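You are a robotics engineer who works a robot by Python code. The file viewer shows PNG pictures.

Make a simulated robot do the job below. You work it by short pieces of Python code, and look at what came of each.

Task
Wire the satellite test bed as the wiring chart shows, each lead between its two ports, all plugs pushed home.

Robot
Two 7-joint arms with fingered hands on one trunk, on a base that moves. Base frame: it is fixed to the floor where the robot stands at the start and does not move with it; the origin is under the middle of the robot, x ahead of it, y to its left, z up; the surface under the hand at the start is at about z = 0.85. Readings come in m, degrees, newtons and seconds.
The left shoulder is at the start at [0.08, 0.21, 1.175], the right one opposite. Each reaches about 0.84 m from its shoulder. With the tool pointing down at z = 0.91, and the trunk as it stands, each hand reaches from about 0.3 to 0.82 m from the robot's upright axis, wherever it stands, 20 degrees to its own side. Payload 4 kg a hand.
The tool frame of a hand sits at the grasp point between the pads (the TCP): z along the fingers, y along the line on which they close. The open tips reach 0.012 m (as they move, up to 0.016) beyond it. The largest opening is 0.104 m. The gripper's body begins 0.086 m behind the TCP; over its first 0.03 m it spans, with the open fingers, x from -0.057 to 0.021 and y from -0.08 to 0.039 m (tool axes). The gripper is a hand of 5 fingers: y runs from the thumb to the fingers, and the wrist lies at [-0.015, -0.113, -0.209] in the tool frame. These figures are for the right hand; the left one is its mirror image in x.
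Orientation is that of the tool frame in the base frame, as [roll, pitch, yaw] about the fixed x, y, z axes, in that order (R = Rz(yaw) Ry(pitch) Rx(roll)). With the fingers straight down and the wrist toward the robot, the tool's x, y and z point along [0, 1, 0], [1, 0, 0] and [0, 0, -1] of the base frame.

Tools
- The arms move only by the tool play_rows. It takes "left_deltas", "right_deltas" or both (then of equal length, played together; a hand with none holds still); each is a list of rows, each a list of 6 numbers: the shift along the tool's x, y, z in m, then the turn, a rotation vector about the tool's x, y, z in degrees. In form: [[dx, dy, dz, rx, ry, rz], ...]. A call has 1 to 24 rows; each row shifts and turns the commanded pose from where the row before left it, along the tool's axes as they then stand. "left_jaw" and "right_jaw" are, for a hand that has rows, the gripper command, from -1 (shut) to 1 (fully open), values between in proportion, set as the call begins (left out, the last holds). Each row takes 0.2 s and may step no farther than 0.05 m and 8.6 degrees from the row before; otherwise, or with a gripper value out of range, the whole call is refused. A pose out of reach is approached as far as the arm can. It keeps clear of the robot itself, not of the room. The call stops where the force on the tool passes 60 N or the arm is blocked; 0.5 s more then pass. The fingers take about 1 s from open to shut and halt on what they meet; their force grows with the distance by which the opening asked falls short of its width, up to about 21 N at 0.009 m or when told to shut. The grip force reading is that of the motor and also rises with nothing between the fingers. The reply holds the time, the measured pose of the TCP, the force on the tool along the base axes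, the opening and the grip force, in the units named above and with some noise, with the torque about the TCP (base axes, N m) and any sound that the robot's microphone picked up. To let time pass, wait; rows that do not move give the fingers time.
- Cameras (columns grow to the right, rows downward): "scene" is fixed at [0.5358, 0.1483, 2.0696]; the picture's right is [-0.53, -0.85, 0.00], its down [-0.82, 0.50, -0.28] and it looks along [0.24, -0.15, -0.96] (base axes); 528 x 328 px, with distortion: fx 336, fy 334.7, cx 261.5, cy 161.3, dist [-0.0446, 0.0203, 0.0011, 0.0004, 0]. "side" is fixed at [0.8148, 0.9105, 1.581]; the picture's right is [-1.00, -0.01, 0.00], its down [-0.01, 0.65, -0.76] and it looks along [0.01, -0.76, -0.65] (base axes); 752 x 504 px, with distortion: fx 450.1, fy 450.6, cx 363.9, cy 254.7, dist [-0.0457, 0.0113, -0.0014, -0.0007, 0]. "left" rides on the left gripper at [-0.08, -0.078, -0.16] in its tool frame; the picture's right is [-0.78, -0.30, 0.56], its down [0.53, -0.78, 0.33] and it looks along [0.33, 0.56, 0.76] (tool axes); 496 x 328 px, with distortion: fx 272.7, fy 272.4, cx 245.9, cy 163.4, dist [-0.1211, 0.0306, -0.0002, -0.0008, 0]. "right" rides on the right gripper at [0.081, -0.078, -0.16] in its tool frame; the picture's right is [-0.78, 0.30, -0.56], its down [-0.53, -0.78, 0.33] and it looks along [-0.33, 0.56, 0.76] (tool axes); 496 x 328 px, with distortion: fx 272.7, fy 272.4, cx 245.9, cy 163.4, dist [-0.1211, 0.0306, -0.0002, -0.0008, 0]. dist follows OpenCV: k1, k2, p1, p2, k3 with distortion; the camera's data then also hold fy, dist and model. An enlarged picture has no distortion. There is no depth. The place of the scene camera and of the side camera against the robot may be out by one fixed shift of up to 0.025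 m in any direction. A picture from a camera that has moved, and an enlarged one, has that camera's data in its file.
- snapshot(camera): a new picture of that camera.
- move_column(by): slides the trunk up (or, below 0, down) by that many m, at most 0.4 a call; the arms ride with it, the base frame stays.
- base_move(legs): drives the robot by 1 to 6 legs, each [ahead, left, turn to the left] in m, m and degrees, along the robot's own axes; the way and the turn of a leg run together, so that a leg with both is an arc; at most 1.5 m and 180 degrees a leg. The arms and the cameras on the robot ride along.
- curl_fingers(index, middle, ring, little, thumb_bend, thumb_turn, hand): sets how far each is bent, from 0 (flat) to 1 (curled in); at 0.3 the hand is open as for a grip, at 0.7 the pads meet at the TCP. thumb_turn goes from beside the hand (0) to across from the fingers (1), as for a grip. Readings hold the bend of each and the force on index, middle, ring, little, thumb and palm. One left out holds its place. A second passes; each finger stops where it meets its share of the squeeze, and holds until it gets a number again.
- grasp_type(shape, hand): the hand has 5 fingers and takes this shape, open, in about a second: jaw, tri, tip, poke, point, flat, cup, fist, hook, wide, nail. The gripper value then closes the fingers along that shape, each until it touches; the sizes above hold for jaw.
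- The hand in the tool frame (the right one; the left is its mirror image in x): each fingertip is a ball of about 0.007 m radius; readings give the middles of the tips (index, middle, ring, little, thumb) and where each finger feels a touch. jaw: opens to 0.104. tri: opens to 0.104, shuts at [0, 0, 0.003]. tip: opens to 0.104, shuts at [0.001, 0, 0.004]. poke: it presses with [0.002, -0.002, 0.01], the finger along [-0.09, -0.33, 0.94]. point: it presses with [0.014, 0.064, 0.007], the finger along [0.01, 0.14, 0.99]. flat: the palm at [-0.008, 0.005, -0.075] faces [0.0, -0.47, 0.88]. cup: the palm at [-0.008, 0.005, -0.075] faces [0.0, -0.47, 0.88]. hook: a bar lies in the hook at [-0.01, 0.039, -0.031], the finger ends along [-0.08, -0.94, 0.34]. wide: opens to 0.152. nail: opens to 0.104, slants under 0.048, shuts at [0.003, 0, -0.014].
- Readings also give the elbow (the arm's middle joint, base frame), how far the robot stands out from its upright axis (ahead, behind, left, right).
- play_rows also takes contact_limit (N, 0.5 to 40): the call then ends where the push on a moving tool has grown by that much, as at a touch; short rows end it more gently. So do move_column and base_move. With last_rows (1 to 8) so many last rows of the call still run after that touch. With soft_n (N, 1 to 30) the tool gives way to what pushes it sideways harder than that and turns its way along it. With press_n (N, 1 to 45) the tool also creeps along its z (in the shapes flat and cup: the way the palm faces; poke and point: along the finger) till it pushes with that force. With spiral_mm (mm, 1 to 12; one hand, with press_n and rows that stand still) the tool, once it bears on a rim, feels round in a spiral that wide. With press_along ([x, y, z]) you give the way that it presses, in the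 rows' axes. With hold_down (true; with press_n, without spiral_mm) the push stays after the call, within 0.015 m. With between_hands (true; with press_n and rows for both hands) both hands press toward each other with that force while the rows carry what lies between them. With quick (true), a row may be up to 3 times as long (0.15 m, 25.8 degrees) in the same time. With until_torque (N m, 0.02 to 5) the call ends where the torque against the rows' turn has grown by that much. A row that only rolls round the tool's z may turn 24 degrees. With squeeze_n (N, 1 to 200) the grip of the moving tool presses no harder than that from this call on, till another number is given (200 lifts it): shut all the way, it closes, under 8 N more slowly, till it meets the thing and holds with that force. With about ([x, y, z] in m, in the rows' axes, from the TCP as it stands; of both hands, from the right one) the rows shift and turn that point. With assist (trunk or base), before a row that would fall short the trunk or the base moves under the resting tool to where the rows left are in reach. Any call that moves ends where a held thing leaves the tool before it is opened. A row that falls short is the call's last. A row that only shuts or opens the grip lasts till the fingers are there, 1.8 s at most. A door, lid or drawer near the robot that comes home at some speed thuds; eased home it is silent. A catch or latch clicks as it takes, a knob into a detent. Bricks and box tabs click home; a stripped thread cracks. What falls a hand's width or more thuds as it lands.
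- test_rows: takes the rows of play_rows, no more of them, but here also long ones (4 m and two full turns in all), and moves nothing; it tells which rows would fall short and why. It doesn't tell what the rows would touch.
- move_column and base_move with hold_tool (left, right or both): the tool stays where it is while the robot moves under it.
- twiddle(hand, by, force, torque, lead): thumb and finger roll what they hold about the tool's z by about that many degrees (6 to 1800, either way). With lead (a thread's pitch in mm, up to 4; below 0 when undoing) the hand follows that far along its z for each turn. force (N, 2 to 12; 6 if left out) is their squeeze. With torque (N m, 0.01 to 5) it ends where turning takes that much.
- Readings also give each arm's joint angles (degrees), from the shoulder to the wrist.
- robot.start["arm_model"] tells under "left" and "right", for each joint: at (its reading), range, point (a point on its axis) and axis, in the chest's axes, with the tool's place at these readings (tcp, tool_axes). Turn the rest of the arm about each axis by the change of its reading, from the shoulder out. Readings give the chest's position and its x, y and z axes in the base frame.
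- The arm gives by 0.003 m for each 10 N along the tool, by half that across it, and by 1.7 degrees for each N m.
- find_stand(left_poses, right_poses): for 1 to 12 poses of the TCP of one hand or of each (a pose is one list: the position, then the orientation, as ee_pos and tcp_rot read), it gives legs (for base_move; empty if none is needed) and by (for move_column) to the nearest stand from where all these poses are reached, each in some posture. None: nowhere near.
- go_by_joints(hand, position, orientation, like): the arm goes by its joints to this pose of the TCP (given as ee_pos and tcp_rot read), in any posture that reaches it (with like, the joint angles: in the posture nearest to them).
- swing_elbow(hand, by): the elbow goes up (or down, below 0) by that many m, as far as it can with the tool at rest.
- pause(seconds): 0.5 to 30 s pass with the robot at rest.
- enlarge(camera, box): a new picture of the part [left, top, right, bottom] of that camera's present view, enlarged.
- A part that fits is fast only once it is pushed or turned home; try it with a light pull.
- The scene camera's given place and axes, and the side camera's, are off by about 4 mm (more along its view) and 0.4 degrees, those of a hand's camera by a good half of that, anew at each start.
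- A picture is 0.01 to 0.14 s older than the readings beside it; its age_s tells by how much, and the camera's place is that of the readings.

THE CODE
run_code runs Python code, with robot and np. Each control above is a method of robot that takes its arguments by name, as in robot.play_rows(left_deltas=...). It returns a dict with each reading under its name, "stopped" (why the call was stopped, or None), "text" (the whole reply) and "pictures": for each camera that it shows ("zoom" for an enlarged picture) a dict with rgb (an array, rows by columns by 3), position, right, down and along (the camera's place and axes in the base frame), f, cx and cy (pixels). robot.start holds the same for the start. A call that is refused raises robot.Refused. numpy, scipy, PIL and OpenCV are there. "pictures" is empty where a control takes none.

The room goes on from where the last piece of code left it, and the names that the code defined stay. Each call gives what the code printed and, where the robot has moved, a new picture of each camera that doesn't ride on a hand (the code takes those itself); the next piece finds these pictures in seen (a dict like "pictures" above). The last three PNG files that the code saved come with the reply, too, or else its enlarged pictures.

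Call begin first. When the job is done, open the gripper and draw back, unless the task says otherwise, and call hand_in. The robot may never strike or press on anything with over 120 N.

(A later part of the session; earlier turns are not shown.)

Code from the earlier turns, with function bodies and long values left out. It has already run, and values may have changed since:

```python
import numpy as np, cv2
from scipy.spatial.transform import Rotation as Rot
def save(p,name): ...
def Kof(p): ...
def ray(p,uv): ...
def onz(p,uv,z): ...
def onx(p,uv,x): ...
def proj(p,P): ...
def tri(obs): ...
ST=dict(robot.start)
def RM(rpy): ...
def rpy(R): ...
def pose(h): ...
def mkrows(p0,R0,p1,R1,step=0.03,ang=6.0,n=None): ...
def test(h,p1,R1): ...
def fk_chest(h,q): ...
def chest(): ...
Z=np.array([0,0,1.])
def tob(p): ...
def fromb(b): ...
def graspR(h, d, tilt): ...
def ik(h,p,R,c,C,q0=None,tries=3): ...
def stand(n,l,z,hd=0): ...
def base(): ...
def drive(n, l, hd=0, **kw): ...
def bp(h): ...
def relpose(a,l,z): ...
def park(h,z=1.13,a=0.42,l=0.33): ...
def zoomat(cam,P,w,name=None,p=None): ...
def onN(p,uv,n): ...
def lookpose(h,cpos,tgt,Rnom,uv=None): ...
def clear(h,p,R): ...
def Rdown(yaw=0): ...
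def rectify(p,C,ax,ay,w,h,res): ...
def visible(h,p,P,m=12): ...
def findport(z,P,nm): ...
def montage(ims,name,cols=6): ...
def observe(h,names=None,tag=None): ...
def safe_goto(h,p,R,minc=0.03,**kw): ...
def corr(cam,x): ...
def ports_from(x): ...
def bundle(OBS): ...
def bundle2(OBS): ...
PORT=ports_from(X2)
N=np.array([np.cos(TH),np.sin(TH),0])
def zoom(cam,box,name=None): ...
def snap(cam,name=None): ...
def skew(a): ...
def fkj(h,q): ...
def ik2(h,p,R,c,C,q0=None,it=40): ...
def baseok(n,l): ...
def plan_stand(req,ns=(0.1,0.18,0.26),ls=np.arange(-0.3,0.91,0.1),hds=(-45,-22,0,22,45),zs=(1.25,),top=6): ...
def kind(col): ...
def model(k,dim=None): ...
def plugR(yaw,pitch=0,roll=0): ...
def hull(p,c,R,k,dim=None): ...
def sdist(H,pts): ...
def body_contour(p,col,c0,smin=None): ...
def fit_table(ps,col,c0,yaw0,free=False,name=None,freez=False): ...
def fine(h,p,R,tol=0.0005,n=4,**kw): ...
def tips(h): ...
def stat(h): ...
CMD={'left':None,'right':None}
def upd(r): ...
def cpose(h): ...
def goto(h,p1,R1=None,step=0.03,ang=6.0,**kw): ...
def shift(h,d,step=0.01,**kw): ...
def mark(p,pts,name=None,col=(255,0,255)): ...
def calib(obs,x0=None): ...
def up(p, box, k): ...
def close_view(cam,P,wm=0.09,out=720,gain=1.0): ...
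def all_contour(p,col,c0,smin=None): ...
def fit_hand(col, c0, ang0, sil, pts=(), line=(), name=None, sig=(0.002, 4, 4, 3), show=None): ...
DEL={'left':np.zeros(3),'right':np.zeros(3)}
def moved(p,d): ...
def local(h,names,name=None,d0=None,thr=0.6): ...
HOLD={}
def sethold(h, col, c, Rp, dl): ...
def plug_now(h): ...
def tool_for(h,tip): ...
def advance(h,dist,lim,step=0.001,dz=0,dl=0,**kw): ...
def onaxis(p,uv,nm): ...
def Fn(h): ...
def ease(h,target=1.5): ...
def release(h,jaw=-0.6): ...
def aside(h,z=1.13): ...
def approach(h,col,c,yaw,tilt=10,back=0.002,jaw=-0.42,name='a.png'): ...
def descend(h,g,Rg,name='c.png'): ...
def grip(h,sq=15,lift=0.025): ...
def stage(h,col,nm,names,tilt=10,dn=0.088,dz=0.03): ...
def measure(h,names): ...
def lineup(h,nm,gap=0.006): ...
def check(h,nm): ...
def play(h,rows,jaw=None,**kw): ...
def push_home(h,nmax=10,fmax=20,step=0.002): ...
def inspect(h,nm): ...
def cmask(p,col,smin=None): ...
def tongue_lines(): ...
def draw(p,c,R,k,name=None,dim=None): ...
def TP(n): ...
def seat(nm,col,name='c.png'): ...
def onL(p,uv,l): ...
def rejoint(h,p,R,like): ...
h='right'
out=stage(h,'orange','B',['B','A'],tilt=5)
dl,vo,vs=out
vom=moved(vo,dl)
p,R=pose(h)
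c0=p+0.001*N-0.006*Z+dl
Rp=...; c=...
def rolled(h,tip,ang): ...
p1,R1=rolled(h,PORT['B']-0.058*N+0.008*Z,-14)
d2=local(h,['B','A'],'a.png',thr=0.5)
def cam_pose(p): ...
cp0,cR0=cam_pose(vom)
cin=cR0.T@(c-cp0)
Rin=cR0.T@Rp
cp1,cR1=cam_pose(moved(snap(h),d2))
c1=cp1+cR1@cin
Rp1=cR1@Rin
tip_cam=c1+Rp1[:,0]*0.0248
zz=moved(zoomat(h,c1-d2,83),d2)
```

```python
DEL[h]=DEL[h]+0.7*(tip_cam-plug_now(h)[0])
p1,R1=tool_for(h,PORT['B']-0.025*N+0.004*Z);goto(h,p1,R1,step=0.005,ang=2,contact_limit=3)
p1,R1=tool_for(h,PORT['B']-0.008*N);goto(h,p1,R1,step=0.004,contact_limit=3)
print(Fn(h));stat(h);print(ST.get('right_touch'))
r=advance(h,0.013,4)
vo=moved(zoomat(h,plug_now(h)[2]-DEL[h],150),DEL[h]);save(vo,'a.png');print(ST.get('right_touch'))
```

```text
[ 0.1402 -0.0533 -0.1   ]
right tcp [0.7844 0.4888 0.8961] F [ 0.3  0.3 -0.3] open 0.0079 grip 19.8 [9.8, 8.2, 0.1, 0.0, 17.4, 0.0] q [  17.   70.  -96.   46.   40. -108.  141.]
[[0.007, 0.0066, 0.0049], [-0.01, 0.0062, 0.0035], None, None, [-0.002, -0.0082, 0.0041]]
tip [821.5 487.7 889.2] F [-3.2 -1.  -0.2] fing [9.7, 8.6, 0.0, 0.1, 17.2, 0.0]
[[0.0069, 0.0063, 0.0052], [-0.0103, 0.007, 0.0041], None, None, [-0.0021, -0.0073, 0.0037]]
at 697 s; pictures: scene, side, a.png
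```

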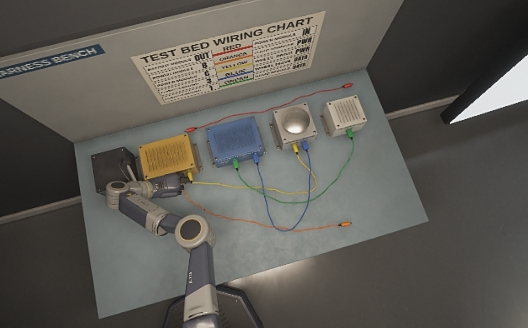

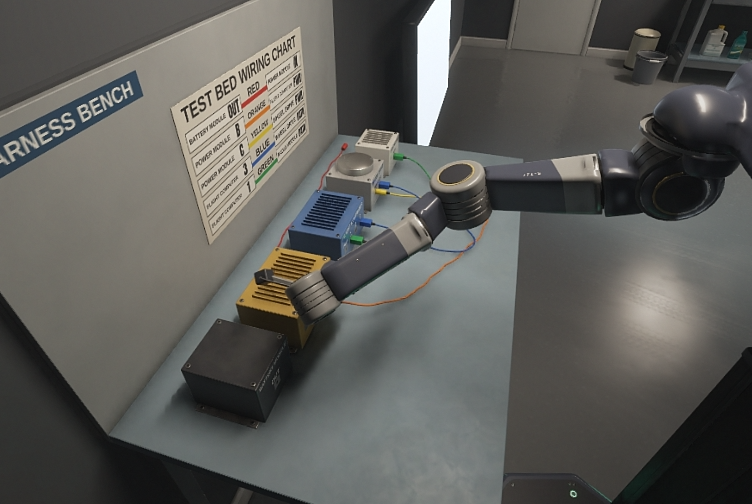

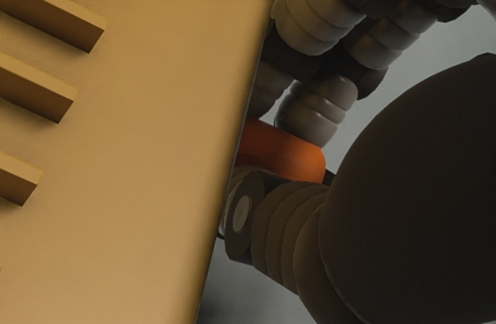

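```python
print(push_home(h,nmax=7,fmax=17));print(ST.get('right_touch'),ST['right_ft_torque'])
vo=zoomat(h,plug_now(h)[2]-DEL[h]+0.02*Z,250,'a.png')
save(close_view('scene',PORT['B']-0.01*N,wm=0.15,gain=1.3),'b.png')
```

```text
tip [822.7 487.6 889.1] F [-5.4 -1.7  0.5] fing [10.0, 9.1, 0.0, 0.0, 17.2, 0.0]
tip [824.  487.5 889.4] F [-8.  -2.4  0.8] fing [10.6, 9.0, 0.0, 0.1, 17.2, 0.1]
tip [825.3 487.4 889.1] F [-11.5  -2.5   1.1] fing [11.0, 8.7, 0.0, 0.0, 17.4, 0.1]
  >> heard: snap
tip [826.4 487.2 888.9] F [-9. -1.  0.] fing [10.8, 8.8, 0.0, 0.0, 18.1, 0.0]
tip [827.8 487.4 889. ] F [-9.9 -0.8  0. ] fing [11.9, 8.6, 0.0, 0.0, 18.2, 0.0]
tip [828.9 487.5 889. ] F [-12.1  -1.9   0.3] fing [13.0, 8.5, 0.1, 0.1, 18.0, 0.1]
tip [829.4 487.7 888.8] F [-15.2  -2.    0.5] fing [13.9, 8.6, 0.0, 0.0, 18.1, 0.1]
True
[[0.0086, 0.0059, 0.0054], [-0.0102, 0.0075, 0.0038], None, None, [-0.0012, -0.0086, 0.0036]] [0.0, 0.04, -0.1]
at 708 s; pictures: scene, side, a.png, b.png
```

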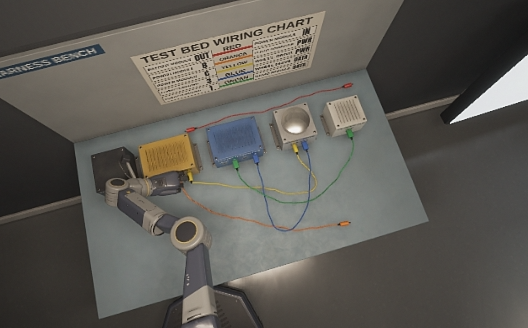

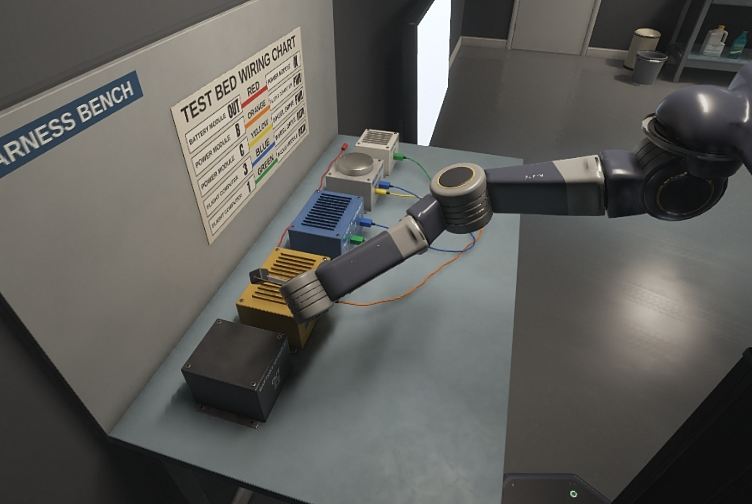

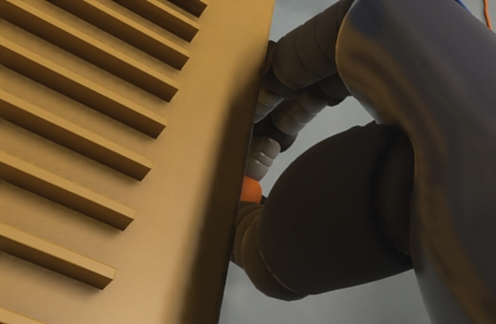

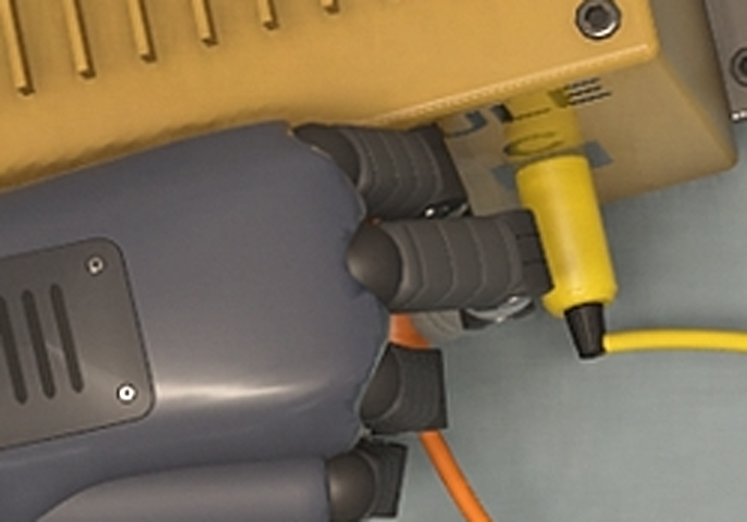

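```python
ease(h)
play(h,[[0]*6],jaw=-0.62);F=Fn(h);print('open',ST[h+'_opening'],ST[h+'_finger forces'],F.round(1))
shift(h,[-0.005,0.005,0.025],step=0.005,contact_limit=4)
shift(h,[-0.03,0,0.03],step=0.01)
zoomat(h,PORT['B']-0.01*N-DEL[h],110,'b.png')
safe_goto(h,fromb([0.64,0.40,1.03]),graspR(h,plugR(45)[:,0],10))
seat('B','orange','a.png');seat('C','yellow','c.png')
```

```text
F [-15.1  -1.9   0.8] [802.8 489.  895.3]
  F [-13.5  -2.4   0.6] [802.7 489.1 895.3]
  F [-9.3 -1.1  0.2] [802.3 489.1 895.4]
  F [-5.2 -0.7 -0.2] [802.  488.1 895.8]
  F [-2.2  0.  -0.8] [801.7 488.  896. ]
  F [1.4 2.6 0.4] [800.8 486.  896.1]
open 0.0215 [0.0, 0.0, 0.1, 0.1, 0.0, 0.1] [-0.   0.1  0.1]
at 723 s; pictures: scene, side, b.png, a.png, c.png
```

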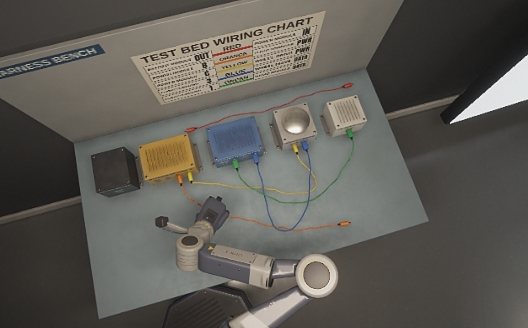

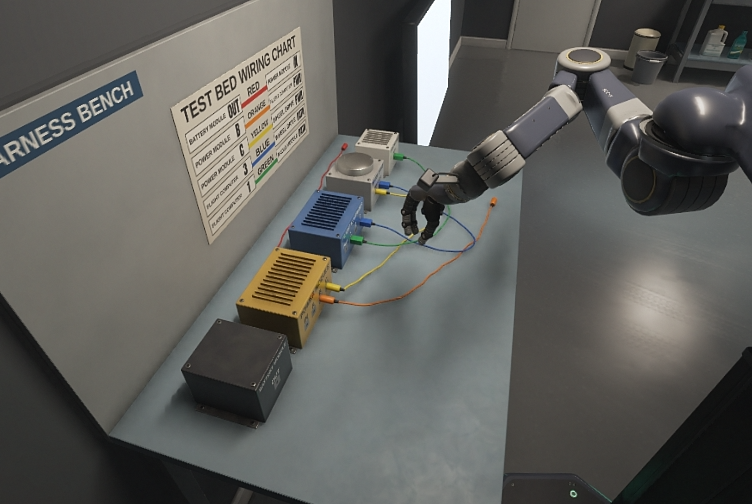

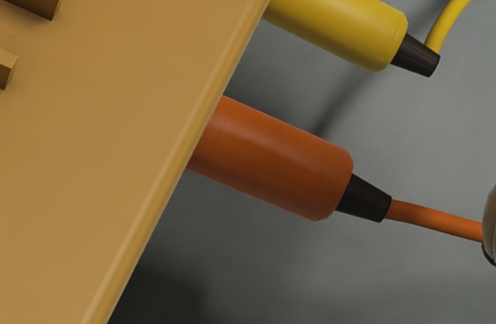

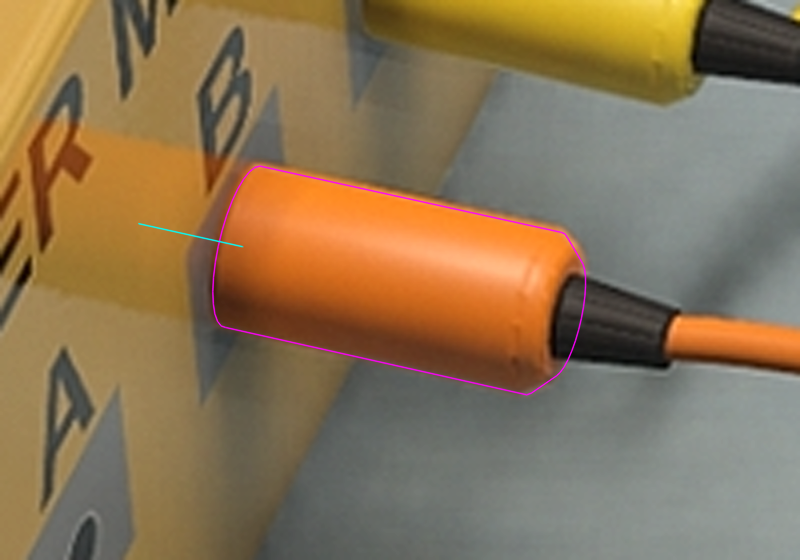

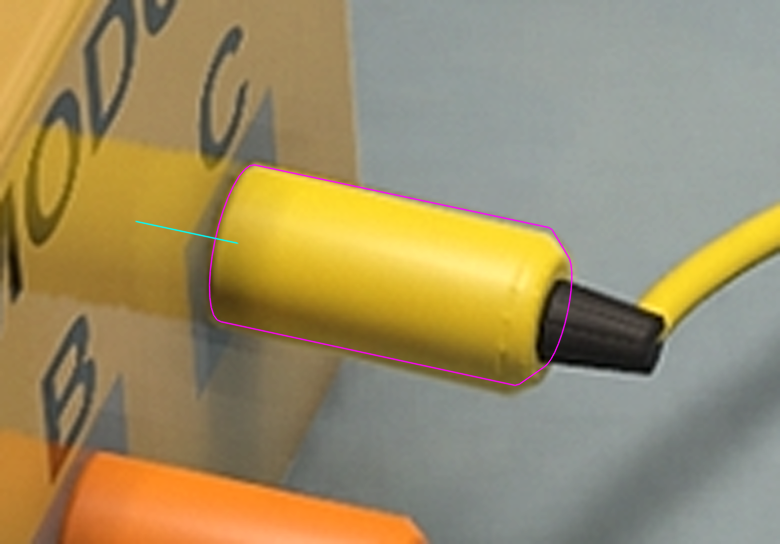

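```python
v=close_view('scene',fromb([0.49,-0.03,0.856]),wm=0.12)
c,yaw=fit_table([v],'orange',fromb([0.49,-0.03,0.856]),-100,name='a.png')
park('right',l=0.30,z=1.1)
drive(0.0,0.55,0)
park('left',l=0.25,z=1.1)
drive(0.0,-0.12,0)
drive(0.0,-0.12,-20)
h='left'
d=plugR(yaw)[:,0];Rg=graspR(h,d,6)
play(h,[[0]*6],jaw=-0.42)
print(test(h,c+0.008*Z,Rg)[:100])
if safe_goto(h,c+0.07*Z-0.03*d,Rg):
    play(h,[[0]*6]*2);stat(h)
    c,yaw,g,Rg=approach(h,'orange',c,yaw,back=0.002,tilt=6)
    z=descend(h,g,Rg)
```

```text
orange fit [495.4 -33.4 -96.1] rms 0.37
base [-0.004  0.552  0.638]
base [-0.001 -0.125  1.138]
base [  0.008  -0.119 -20.762]
every row is in reach
left fingertips at the last pose, as now bent (base frame): [[0.485, -0.185, 0
left tcp [ 0.4992 -0.0024  0.9263] F [-0.6  0.2 -0.2] open 0.0292 grip 0.0 [0.1, 0.1, 0.0, 0.1, 0.0, 0.1] q [-43.  77. 114. 121. -28. -72. -78.]
orange fit [494.4 -34.1 -95.9] rms 0.16
orange fit [495.4 -32.2 -96.6] rms 0.67
STOPPED: stopped in row 9 (left hand): the force on the tool changed by as much as was asked; the commanded pose now lies on the row's line, as far along as the tool got
left tcp [ 0.4943 -0.0321  0.863 ] F [1.6 0.9 1.9] open 0.0297 grip 0.0 [0.0, 2.3, 0.0, 0.0, 0.0, 0.0] q [-50.  70. 124. 114. -16. -62. -77.]
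[[ 0.5151 -0.0431  0.8601]
 [ 0.5168 -0.0256  0.8583]
 [ 0.4716 -0.0298  0.8592]] [None, [0.0134, 0.0194, 0.0121], None, None, None]
at 747 s; pictures: scene, side, a.png, b.png, c.png
```

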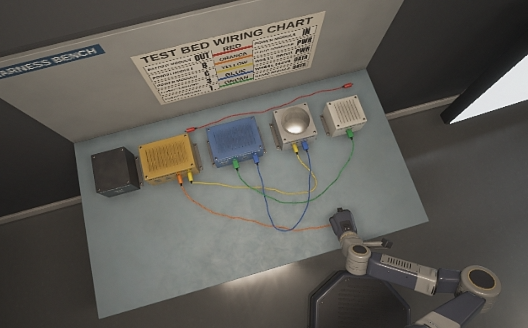

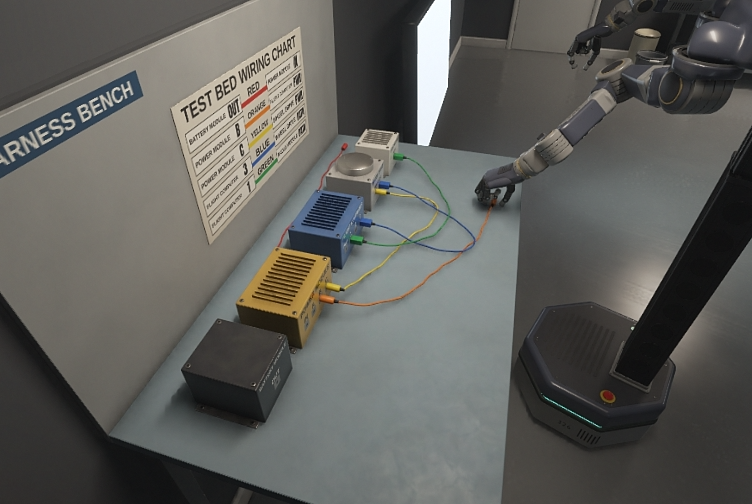

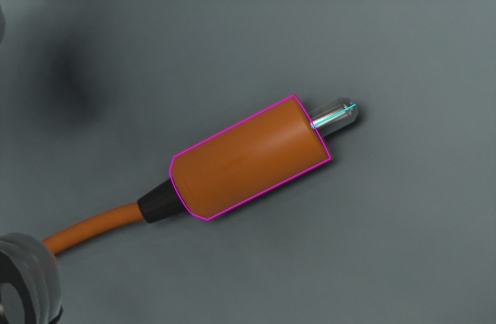

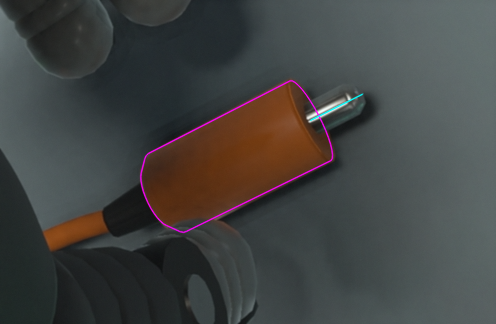

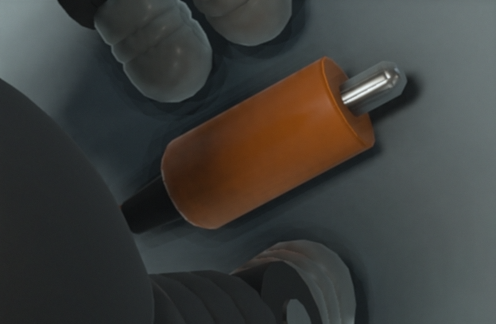

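```python
shift(h,[0,0,-0.0006]);print(Fn(h),ST['left_finger forces'])
z,z2=grip(h)
```

```text
[ 0.2714 -0.4735  3.22  ] [0.1, 3.6, 0.1, 0.0, 0.1, 0.0]
left tcp [ 0.4945 -0.0325  0.8619] F [0.5 0.3 1.2] open 0.0102 grip 14.8 [6.6, 9.1, 0.1, 0.0, 14.2, 0.0] q [-50.  71. 124. 114. -16. -62. -77.]
[[-0.0071, 0.0068, 0.0054], [0.0089, 0.0083, 0.0048], None, None, [0.0004, -0.0071, 0.0033]]
left tcp [ 0.4949 -0.0327  0.8863] F [-0.1  0.4  0. ] open 0.0104 grip 15.1 [6.4, 7.2, 0.0, 0.0, 14.0, 0.0] q [-50.  73. 121. 117. -20. -64. -75.]
[[-0.0079, 0.007, 0.0048], [0.0084, 0.008, 0.004], None, None, [0.0001, -0.0065, 0.0035]]
at 752 s; pictures: scene, side, a.png, b.png, c.png
```

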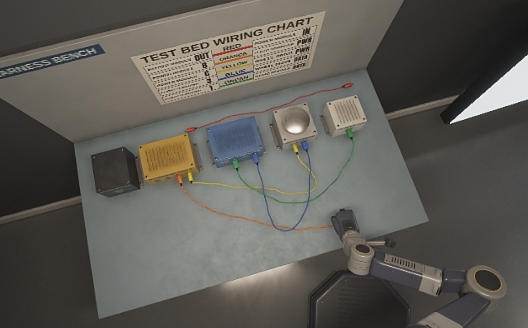

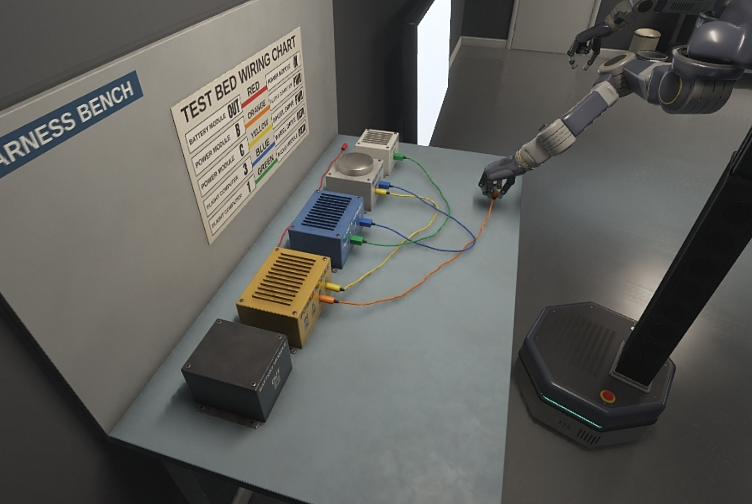

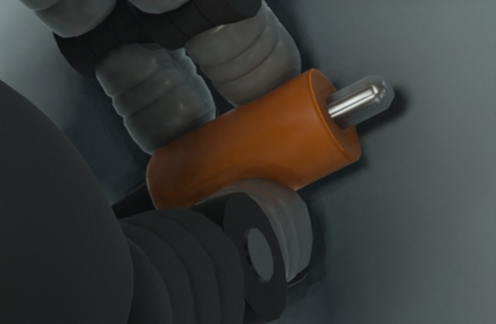

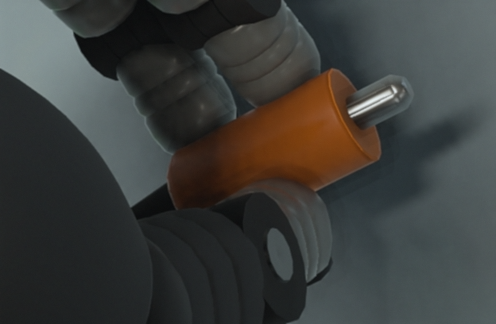

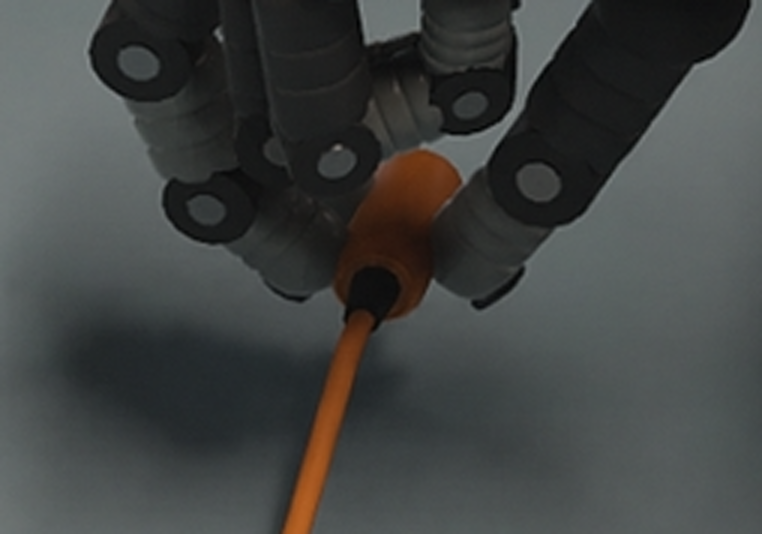

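```python
goto(h,fromb([0.52,0.06,0.99]),graspR(h,plugR(-70)[:,0],6),step=0.02,ang=5)
drive(0.1,0.19,-26);stat(h)
play(h,[[0]*6]*2,jaw=-1,squeeze_n=20)
out=stage(h,'orange','FP',['FP'],tilt=6)
```

```text
base [  0.096   0.187 -26.062]
left tcp [0.6273 0.3191 0.9886] F [-0.3 -0.2 -0.6] open 0.009 grip 15.1 [6.5, 6.4, 0.0, 0.0, 13.5, 0.0] q [-38.  91. 104. 123. -48. -58. -57.]
every row is in reach
left fingertips at the last pose, as now bent (base frame): [[0.8, 0.114, 0.916], [0.782, 0.119, 0.915], [0.756, 0.111, 0.982], 
every row is in reach
left fingertips at the last pose, as now bent (base frame): [[0.873, 0.093, 0.894], [0.855, 0.098, 0.893], [0.829, 0.09, 0.96], 
left tcp [0.727  0.3194 0.92  ] F [0.2 0.7 0.1] open 0.0086 grip 19.6 [9.6, 8.3, 0.0, 0.0, 18.5, 0.1] q [ -28.   78.  100.   71. -119.  -63.   86.]
left offset [2.5 1.9 0.1] ['FP'] [ 0. -0.]
at 762 s; pictures: scene, side, c.png, b.png, a.png
```

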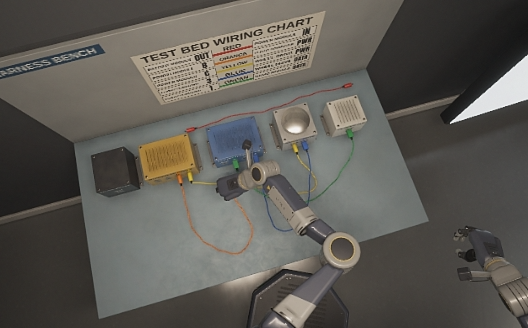

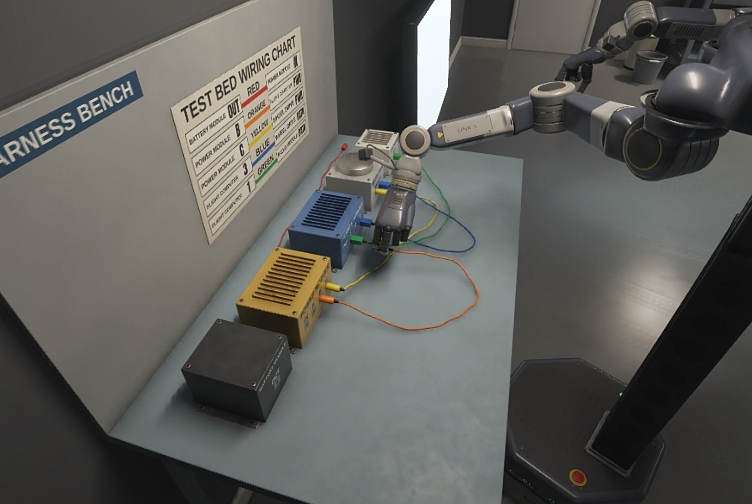

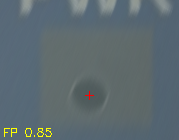

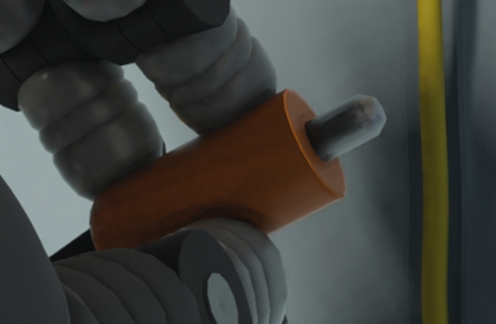

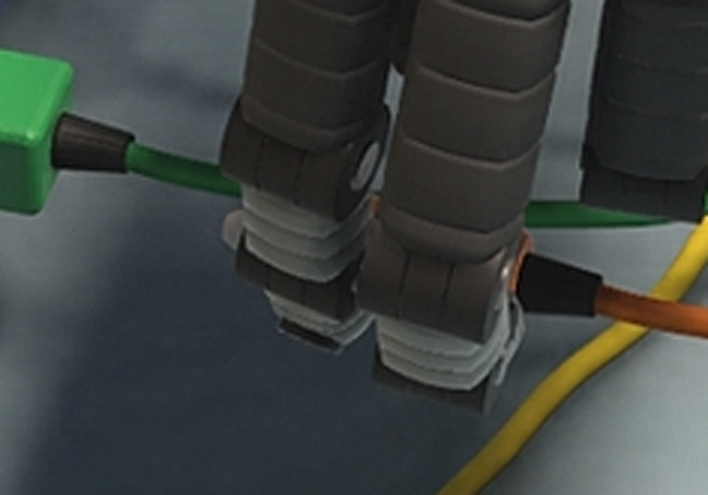

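```python
dl,vo,vs=out;vom=moved(vo,dl)
p,R=pose(h);c0=p+0.001*N-0.006*Z+dl
c,Rp=fit_hand('orange',c0,(0,0,0),[vom],pts=[(vs,(0.0222,0,0),(243,232)),(vom,(0.0248,0,0),(379,110))],line=[(vs,(600,298)),(vs,(530,284))],name='a.png',sig=(0.0015,4,4,3),show=[vs])
sethold(h,'orange',c,Rp,dl);CMD[h]=pose(h)
vs,vo=lineup(h,'FP')
```

```text
dx [-2.1 -1.3 -1.6 -0.  -0.3  0.1] ypr [-0.  -0.3  0.1] tip [0.7532 0.3199 0.9124]
left tcp [0.7869 0.3191 0.8952] F [ 0.4 -0.1 -0.4] open 0.0084 grip 20.0 [9.9, 8.0, 0.0, 0.0, 18.8, 0.0] q [ -16.   76.   98.   51. -122.  -67.   94.]
tip [0.8116 0.3193 0.8889] port [0.817  0.3191 0.8891]
at 766 s; pictures: scene, side, a.png, b.png, c.png
```

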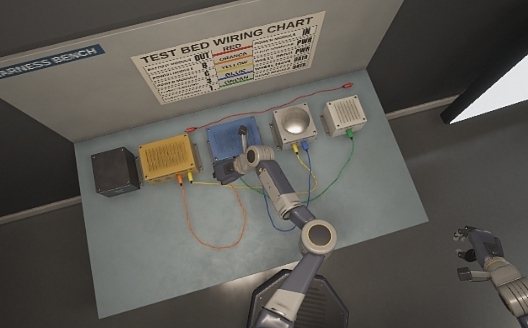

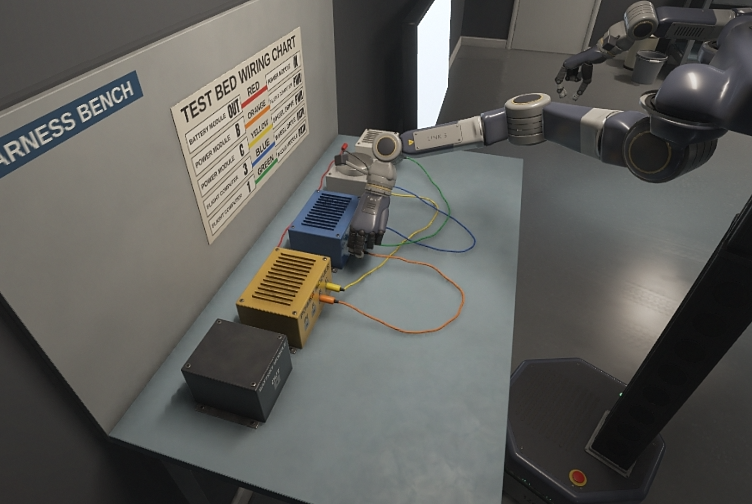

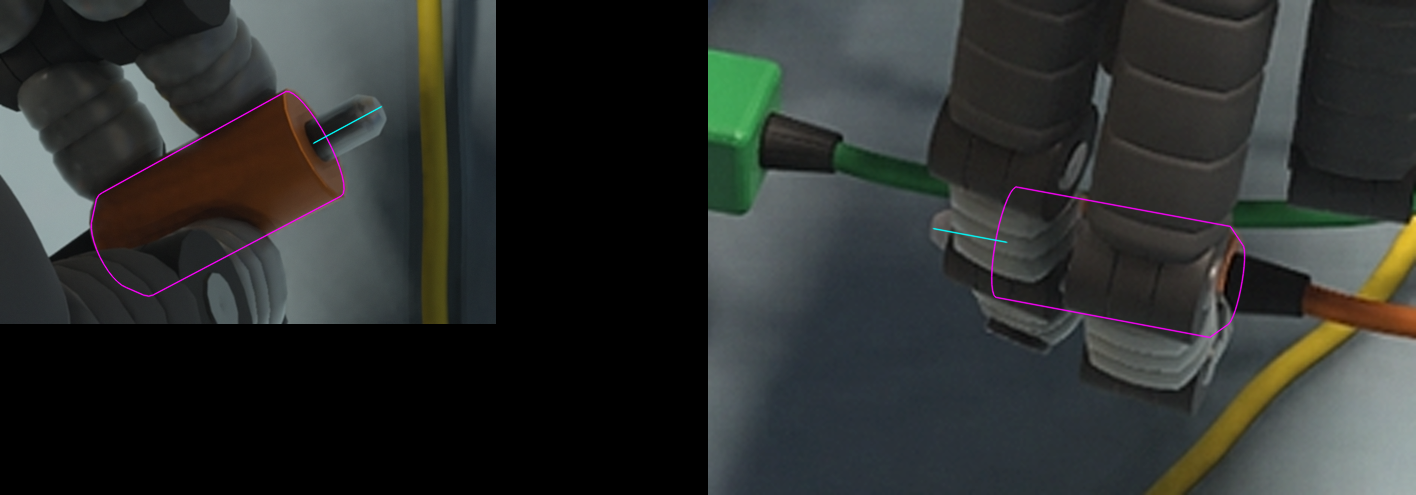

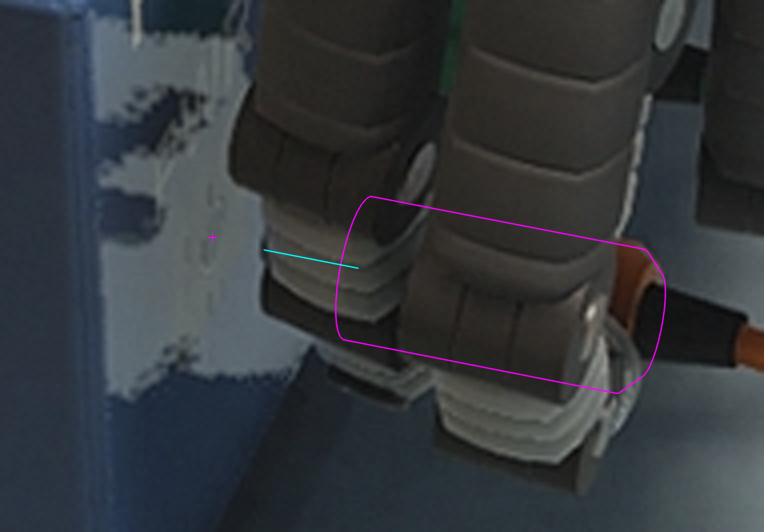

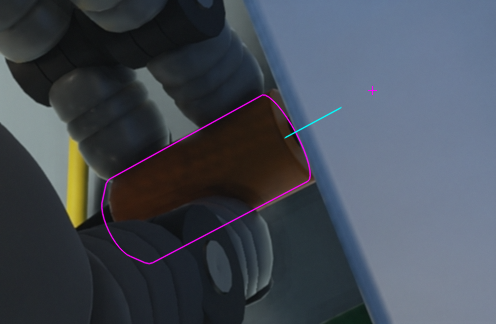

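```python
r=advance(h,0.011,4)
if tob(plug_now(h)[0])[0]>0.8200 and -tob(r[h+'_mean force'])[0]<5: print(push_home(h,nmax=7,fmax=17))
vs,vo=check(h,'FP');print(ST.get('left_touch'))
```

```text
STOPPED: stopped in row 11 (left hand): the force on the tool changed by as much as was asked; the commanded pose now lies on the row's line, as far along as the tool got
tip [821.  320.8 888.3] F [-2.1  0.9  0.1] fing [10.6, 8.2, 0.1, 0.1, 18.2, 0.0]
tip [822.5 320.8 888.2] F [-5.1  1.4  0.3] fing [11.2, 8.2, 0.0, 0.1, 18.3, 0.0]
tip [823.8 320.3 888.1] F [-7.1  1.8  0.8] fing [11.6, 8.4, 0.0, 0.0, 18.6, 0.2]
tip [824.9 320.3 887.9] F [-9.5  2.1 -0.3] fing [10.7, 8.6, 0.1, 0.0, 18.2, 0.1]
tip [825.8 320.2 888.1] F [-11.9   1.7   0.4] fing [10.7, 8.8, 0.0, 0.0, 18.6, 0.0]
  >> heard: snap
tip [827.8 319.8 888.1] F [-9.9  1.5  1.8] fing [12.2, 8.2, 0.0, 0.1, 18.9, 0.0]
tip [828.9 319.6 888.2] F [-11.6   1.6   1.9] fing [12.3, 8.1, 0.0, 0.1, 18.9, 0.0]
tip [829.7 319.5 888.2] F [-12.3   0.5   3.6] fing [12.5, 8.0, 0.0, 0.0, 19.8, 0.1]
tip [830.1 319.7 888.2] F [-16.1   0.9   4.1] fing [16.9, 9.7, 0.0, 0.0, 20.0, 0.0]
True
tip [0.8301 0.3197 0.8882] port [0.817  0.3191 0.8891]
[[-0.0095, 0.0069, 0.0044], [0.0092, 0.0073, 0.0036], None, None, [0.0032, -0.008, 0.0036]]
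at 781 s; pictures: scene, side, b.png, c.png
```

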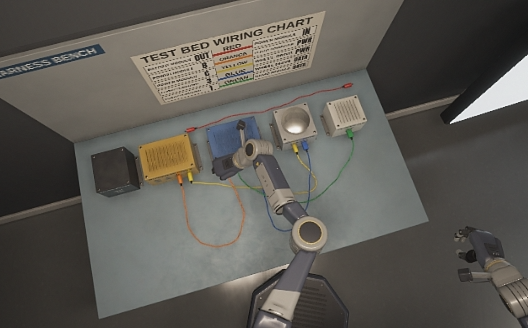

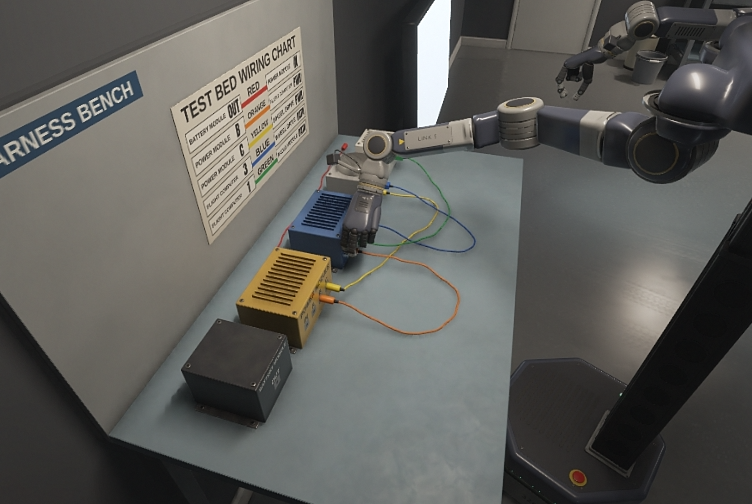

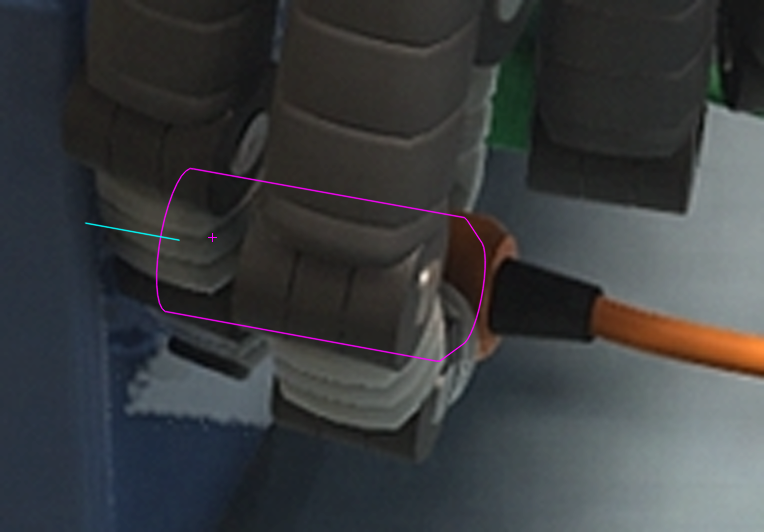

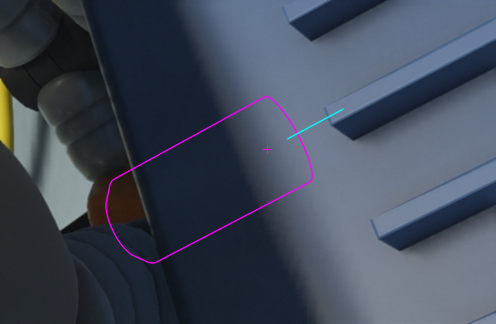

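```python
ease(h);release(h,jaw=-0.62)
zoomat(h,PORT['FP']-0.01*N-DEL[h],110,'b.png')
shift(h,[-0.04,-0.02,0.06],step=0.02)
seat('FP','orange','a.png');seat('F1','green','c.png')
```

```text
F [-16.2   1.    4. ] [803.7 318.7 894.7]
  F [-11.6   1.3   3.2] [803.3 318.6 894.8]
  F [-7.6  1.2  3.8] [803.4 318.5 894.8]
  F [-4.2  0.8  1.1] [801.  318.6 895.8]
  F [-1.   1.6  1.2] [801.3 319.3 896.1]
  F [-0.3  1.   1.1] [801.4 319.3 896.1]
  F [ 2.  -0.1  1. ] [801.1 319.5 896. ]
open 0.0198 [0.1, 0.1, 0.1, 0.0, 0.3, 0.0] [-0.3  0.   0.2]
at 795 s; pictures: scene, side, b.png, a.png, c.png
```

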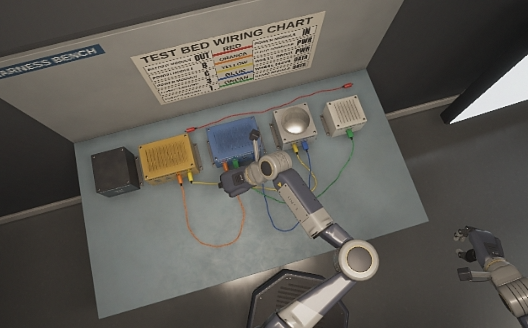

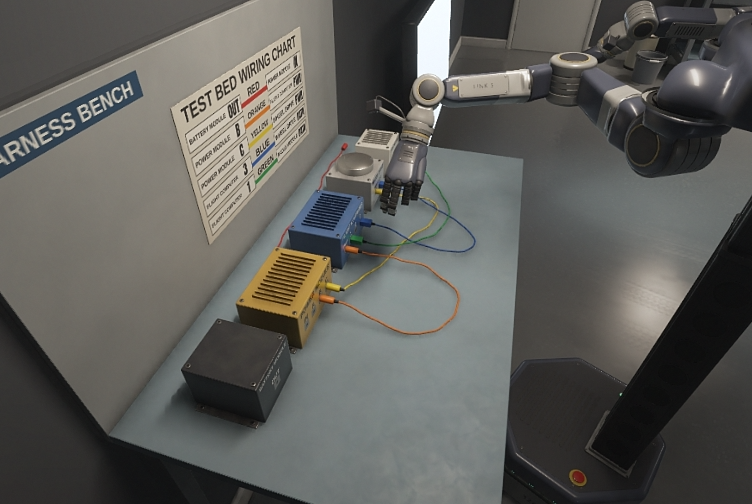

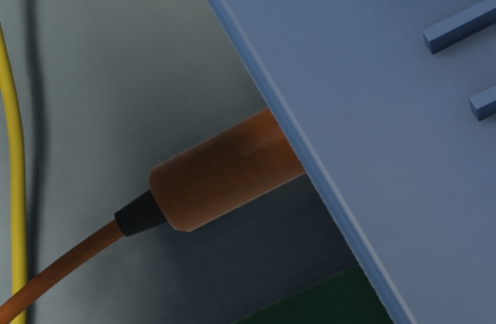

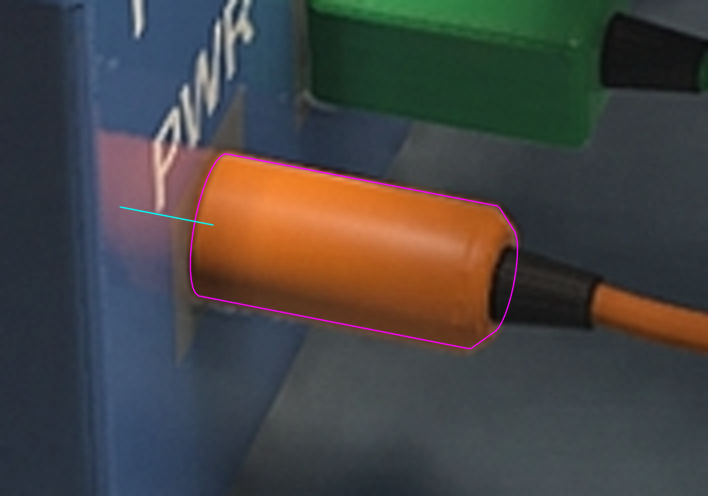

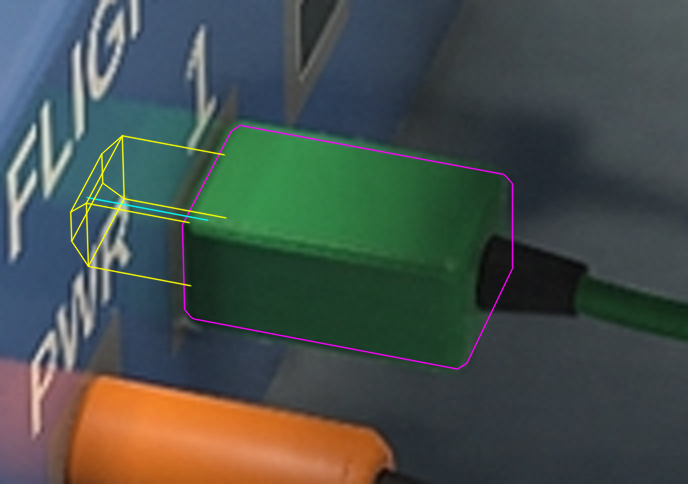

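```python
hd=ST['robot x, y, heading'][2]
t=test('left',relpose(0.42,0.25,1.1),RM([180,0,90+hd]));print(t[:60])
assert t.startswith('every')
park('left',l=0.25,z=1.1)
r1=close_view('scene',fromb([0.99,0.41,0.88]),wm=0.26,out=1000,gain=1.2);save(r1,'a.png')
r2=close_view('scene',fromb([0.99,-0.2,0.88]),wm=0.30,out=1000,gain=1.2);save(r2,'b.png')
r3=close_view('side',fromb([0.99,0.30,0.88]),wm=0.35,out=800,gain=1.2);save(r3,'c.png')
cL,yL=fit_table([close_view('scene',fromb([0.997,0.41,0.856]),wm=0.08)],'red',fromb([0.997,0.41,0.856]),90)
cR,yR=fit_table([close_view('scene',fromb([1.0,-0.236,0.856]),wm=0.08)],'red',fromb([1.0,-0.236,0.856]),-90)
```

```text
every row is in reach
left fingertips at the last pose, as n
red fit [994.2 413.1  91.4] rms 0.14
red fit [1009.8 -233.5  -88.4] rms 0.64
at 801 s; pictures: scene, side, a.png, b.png, c.png
```

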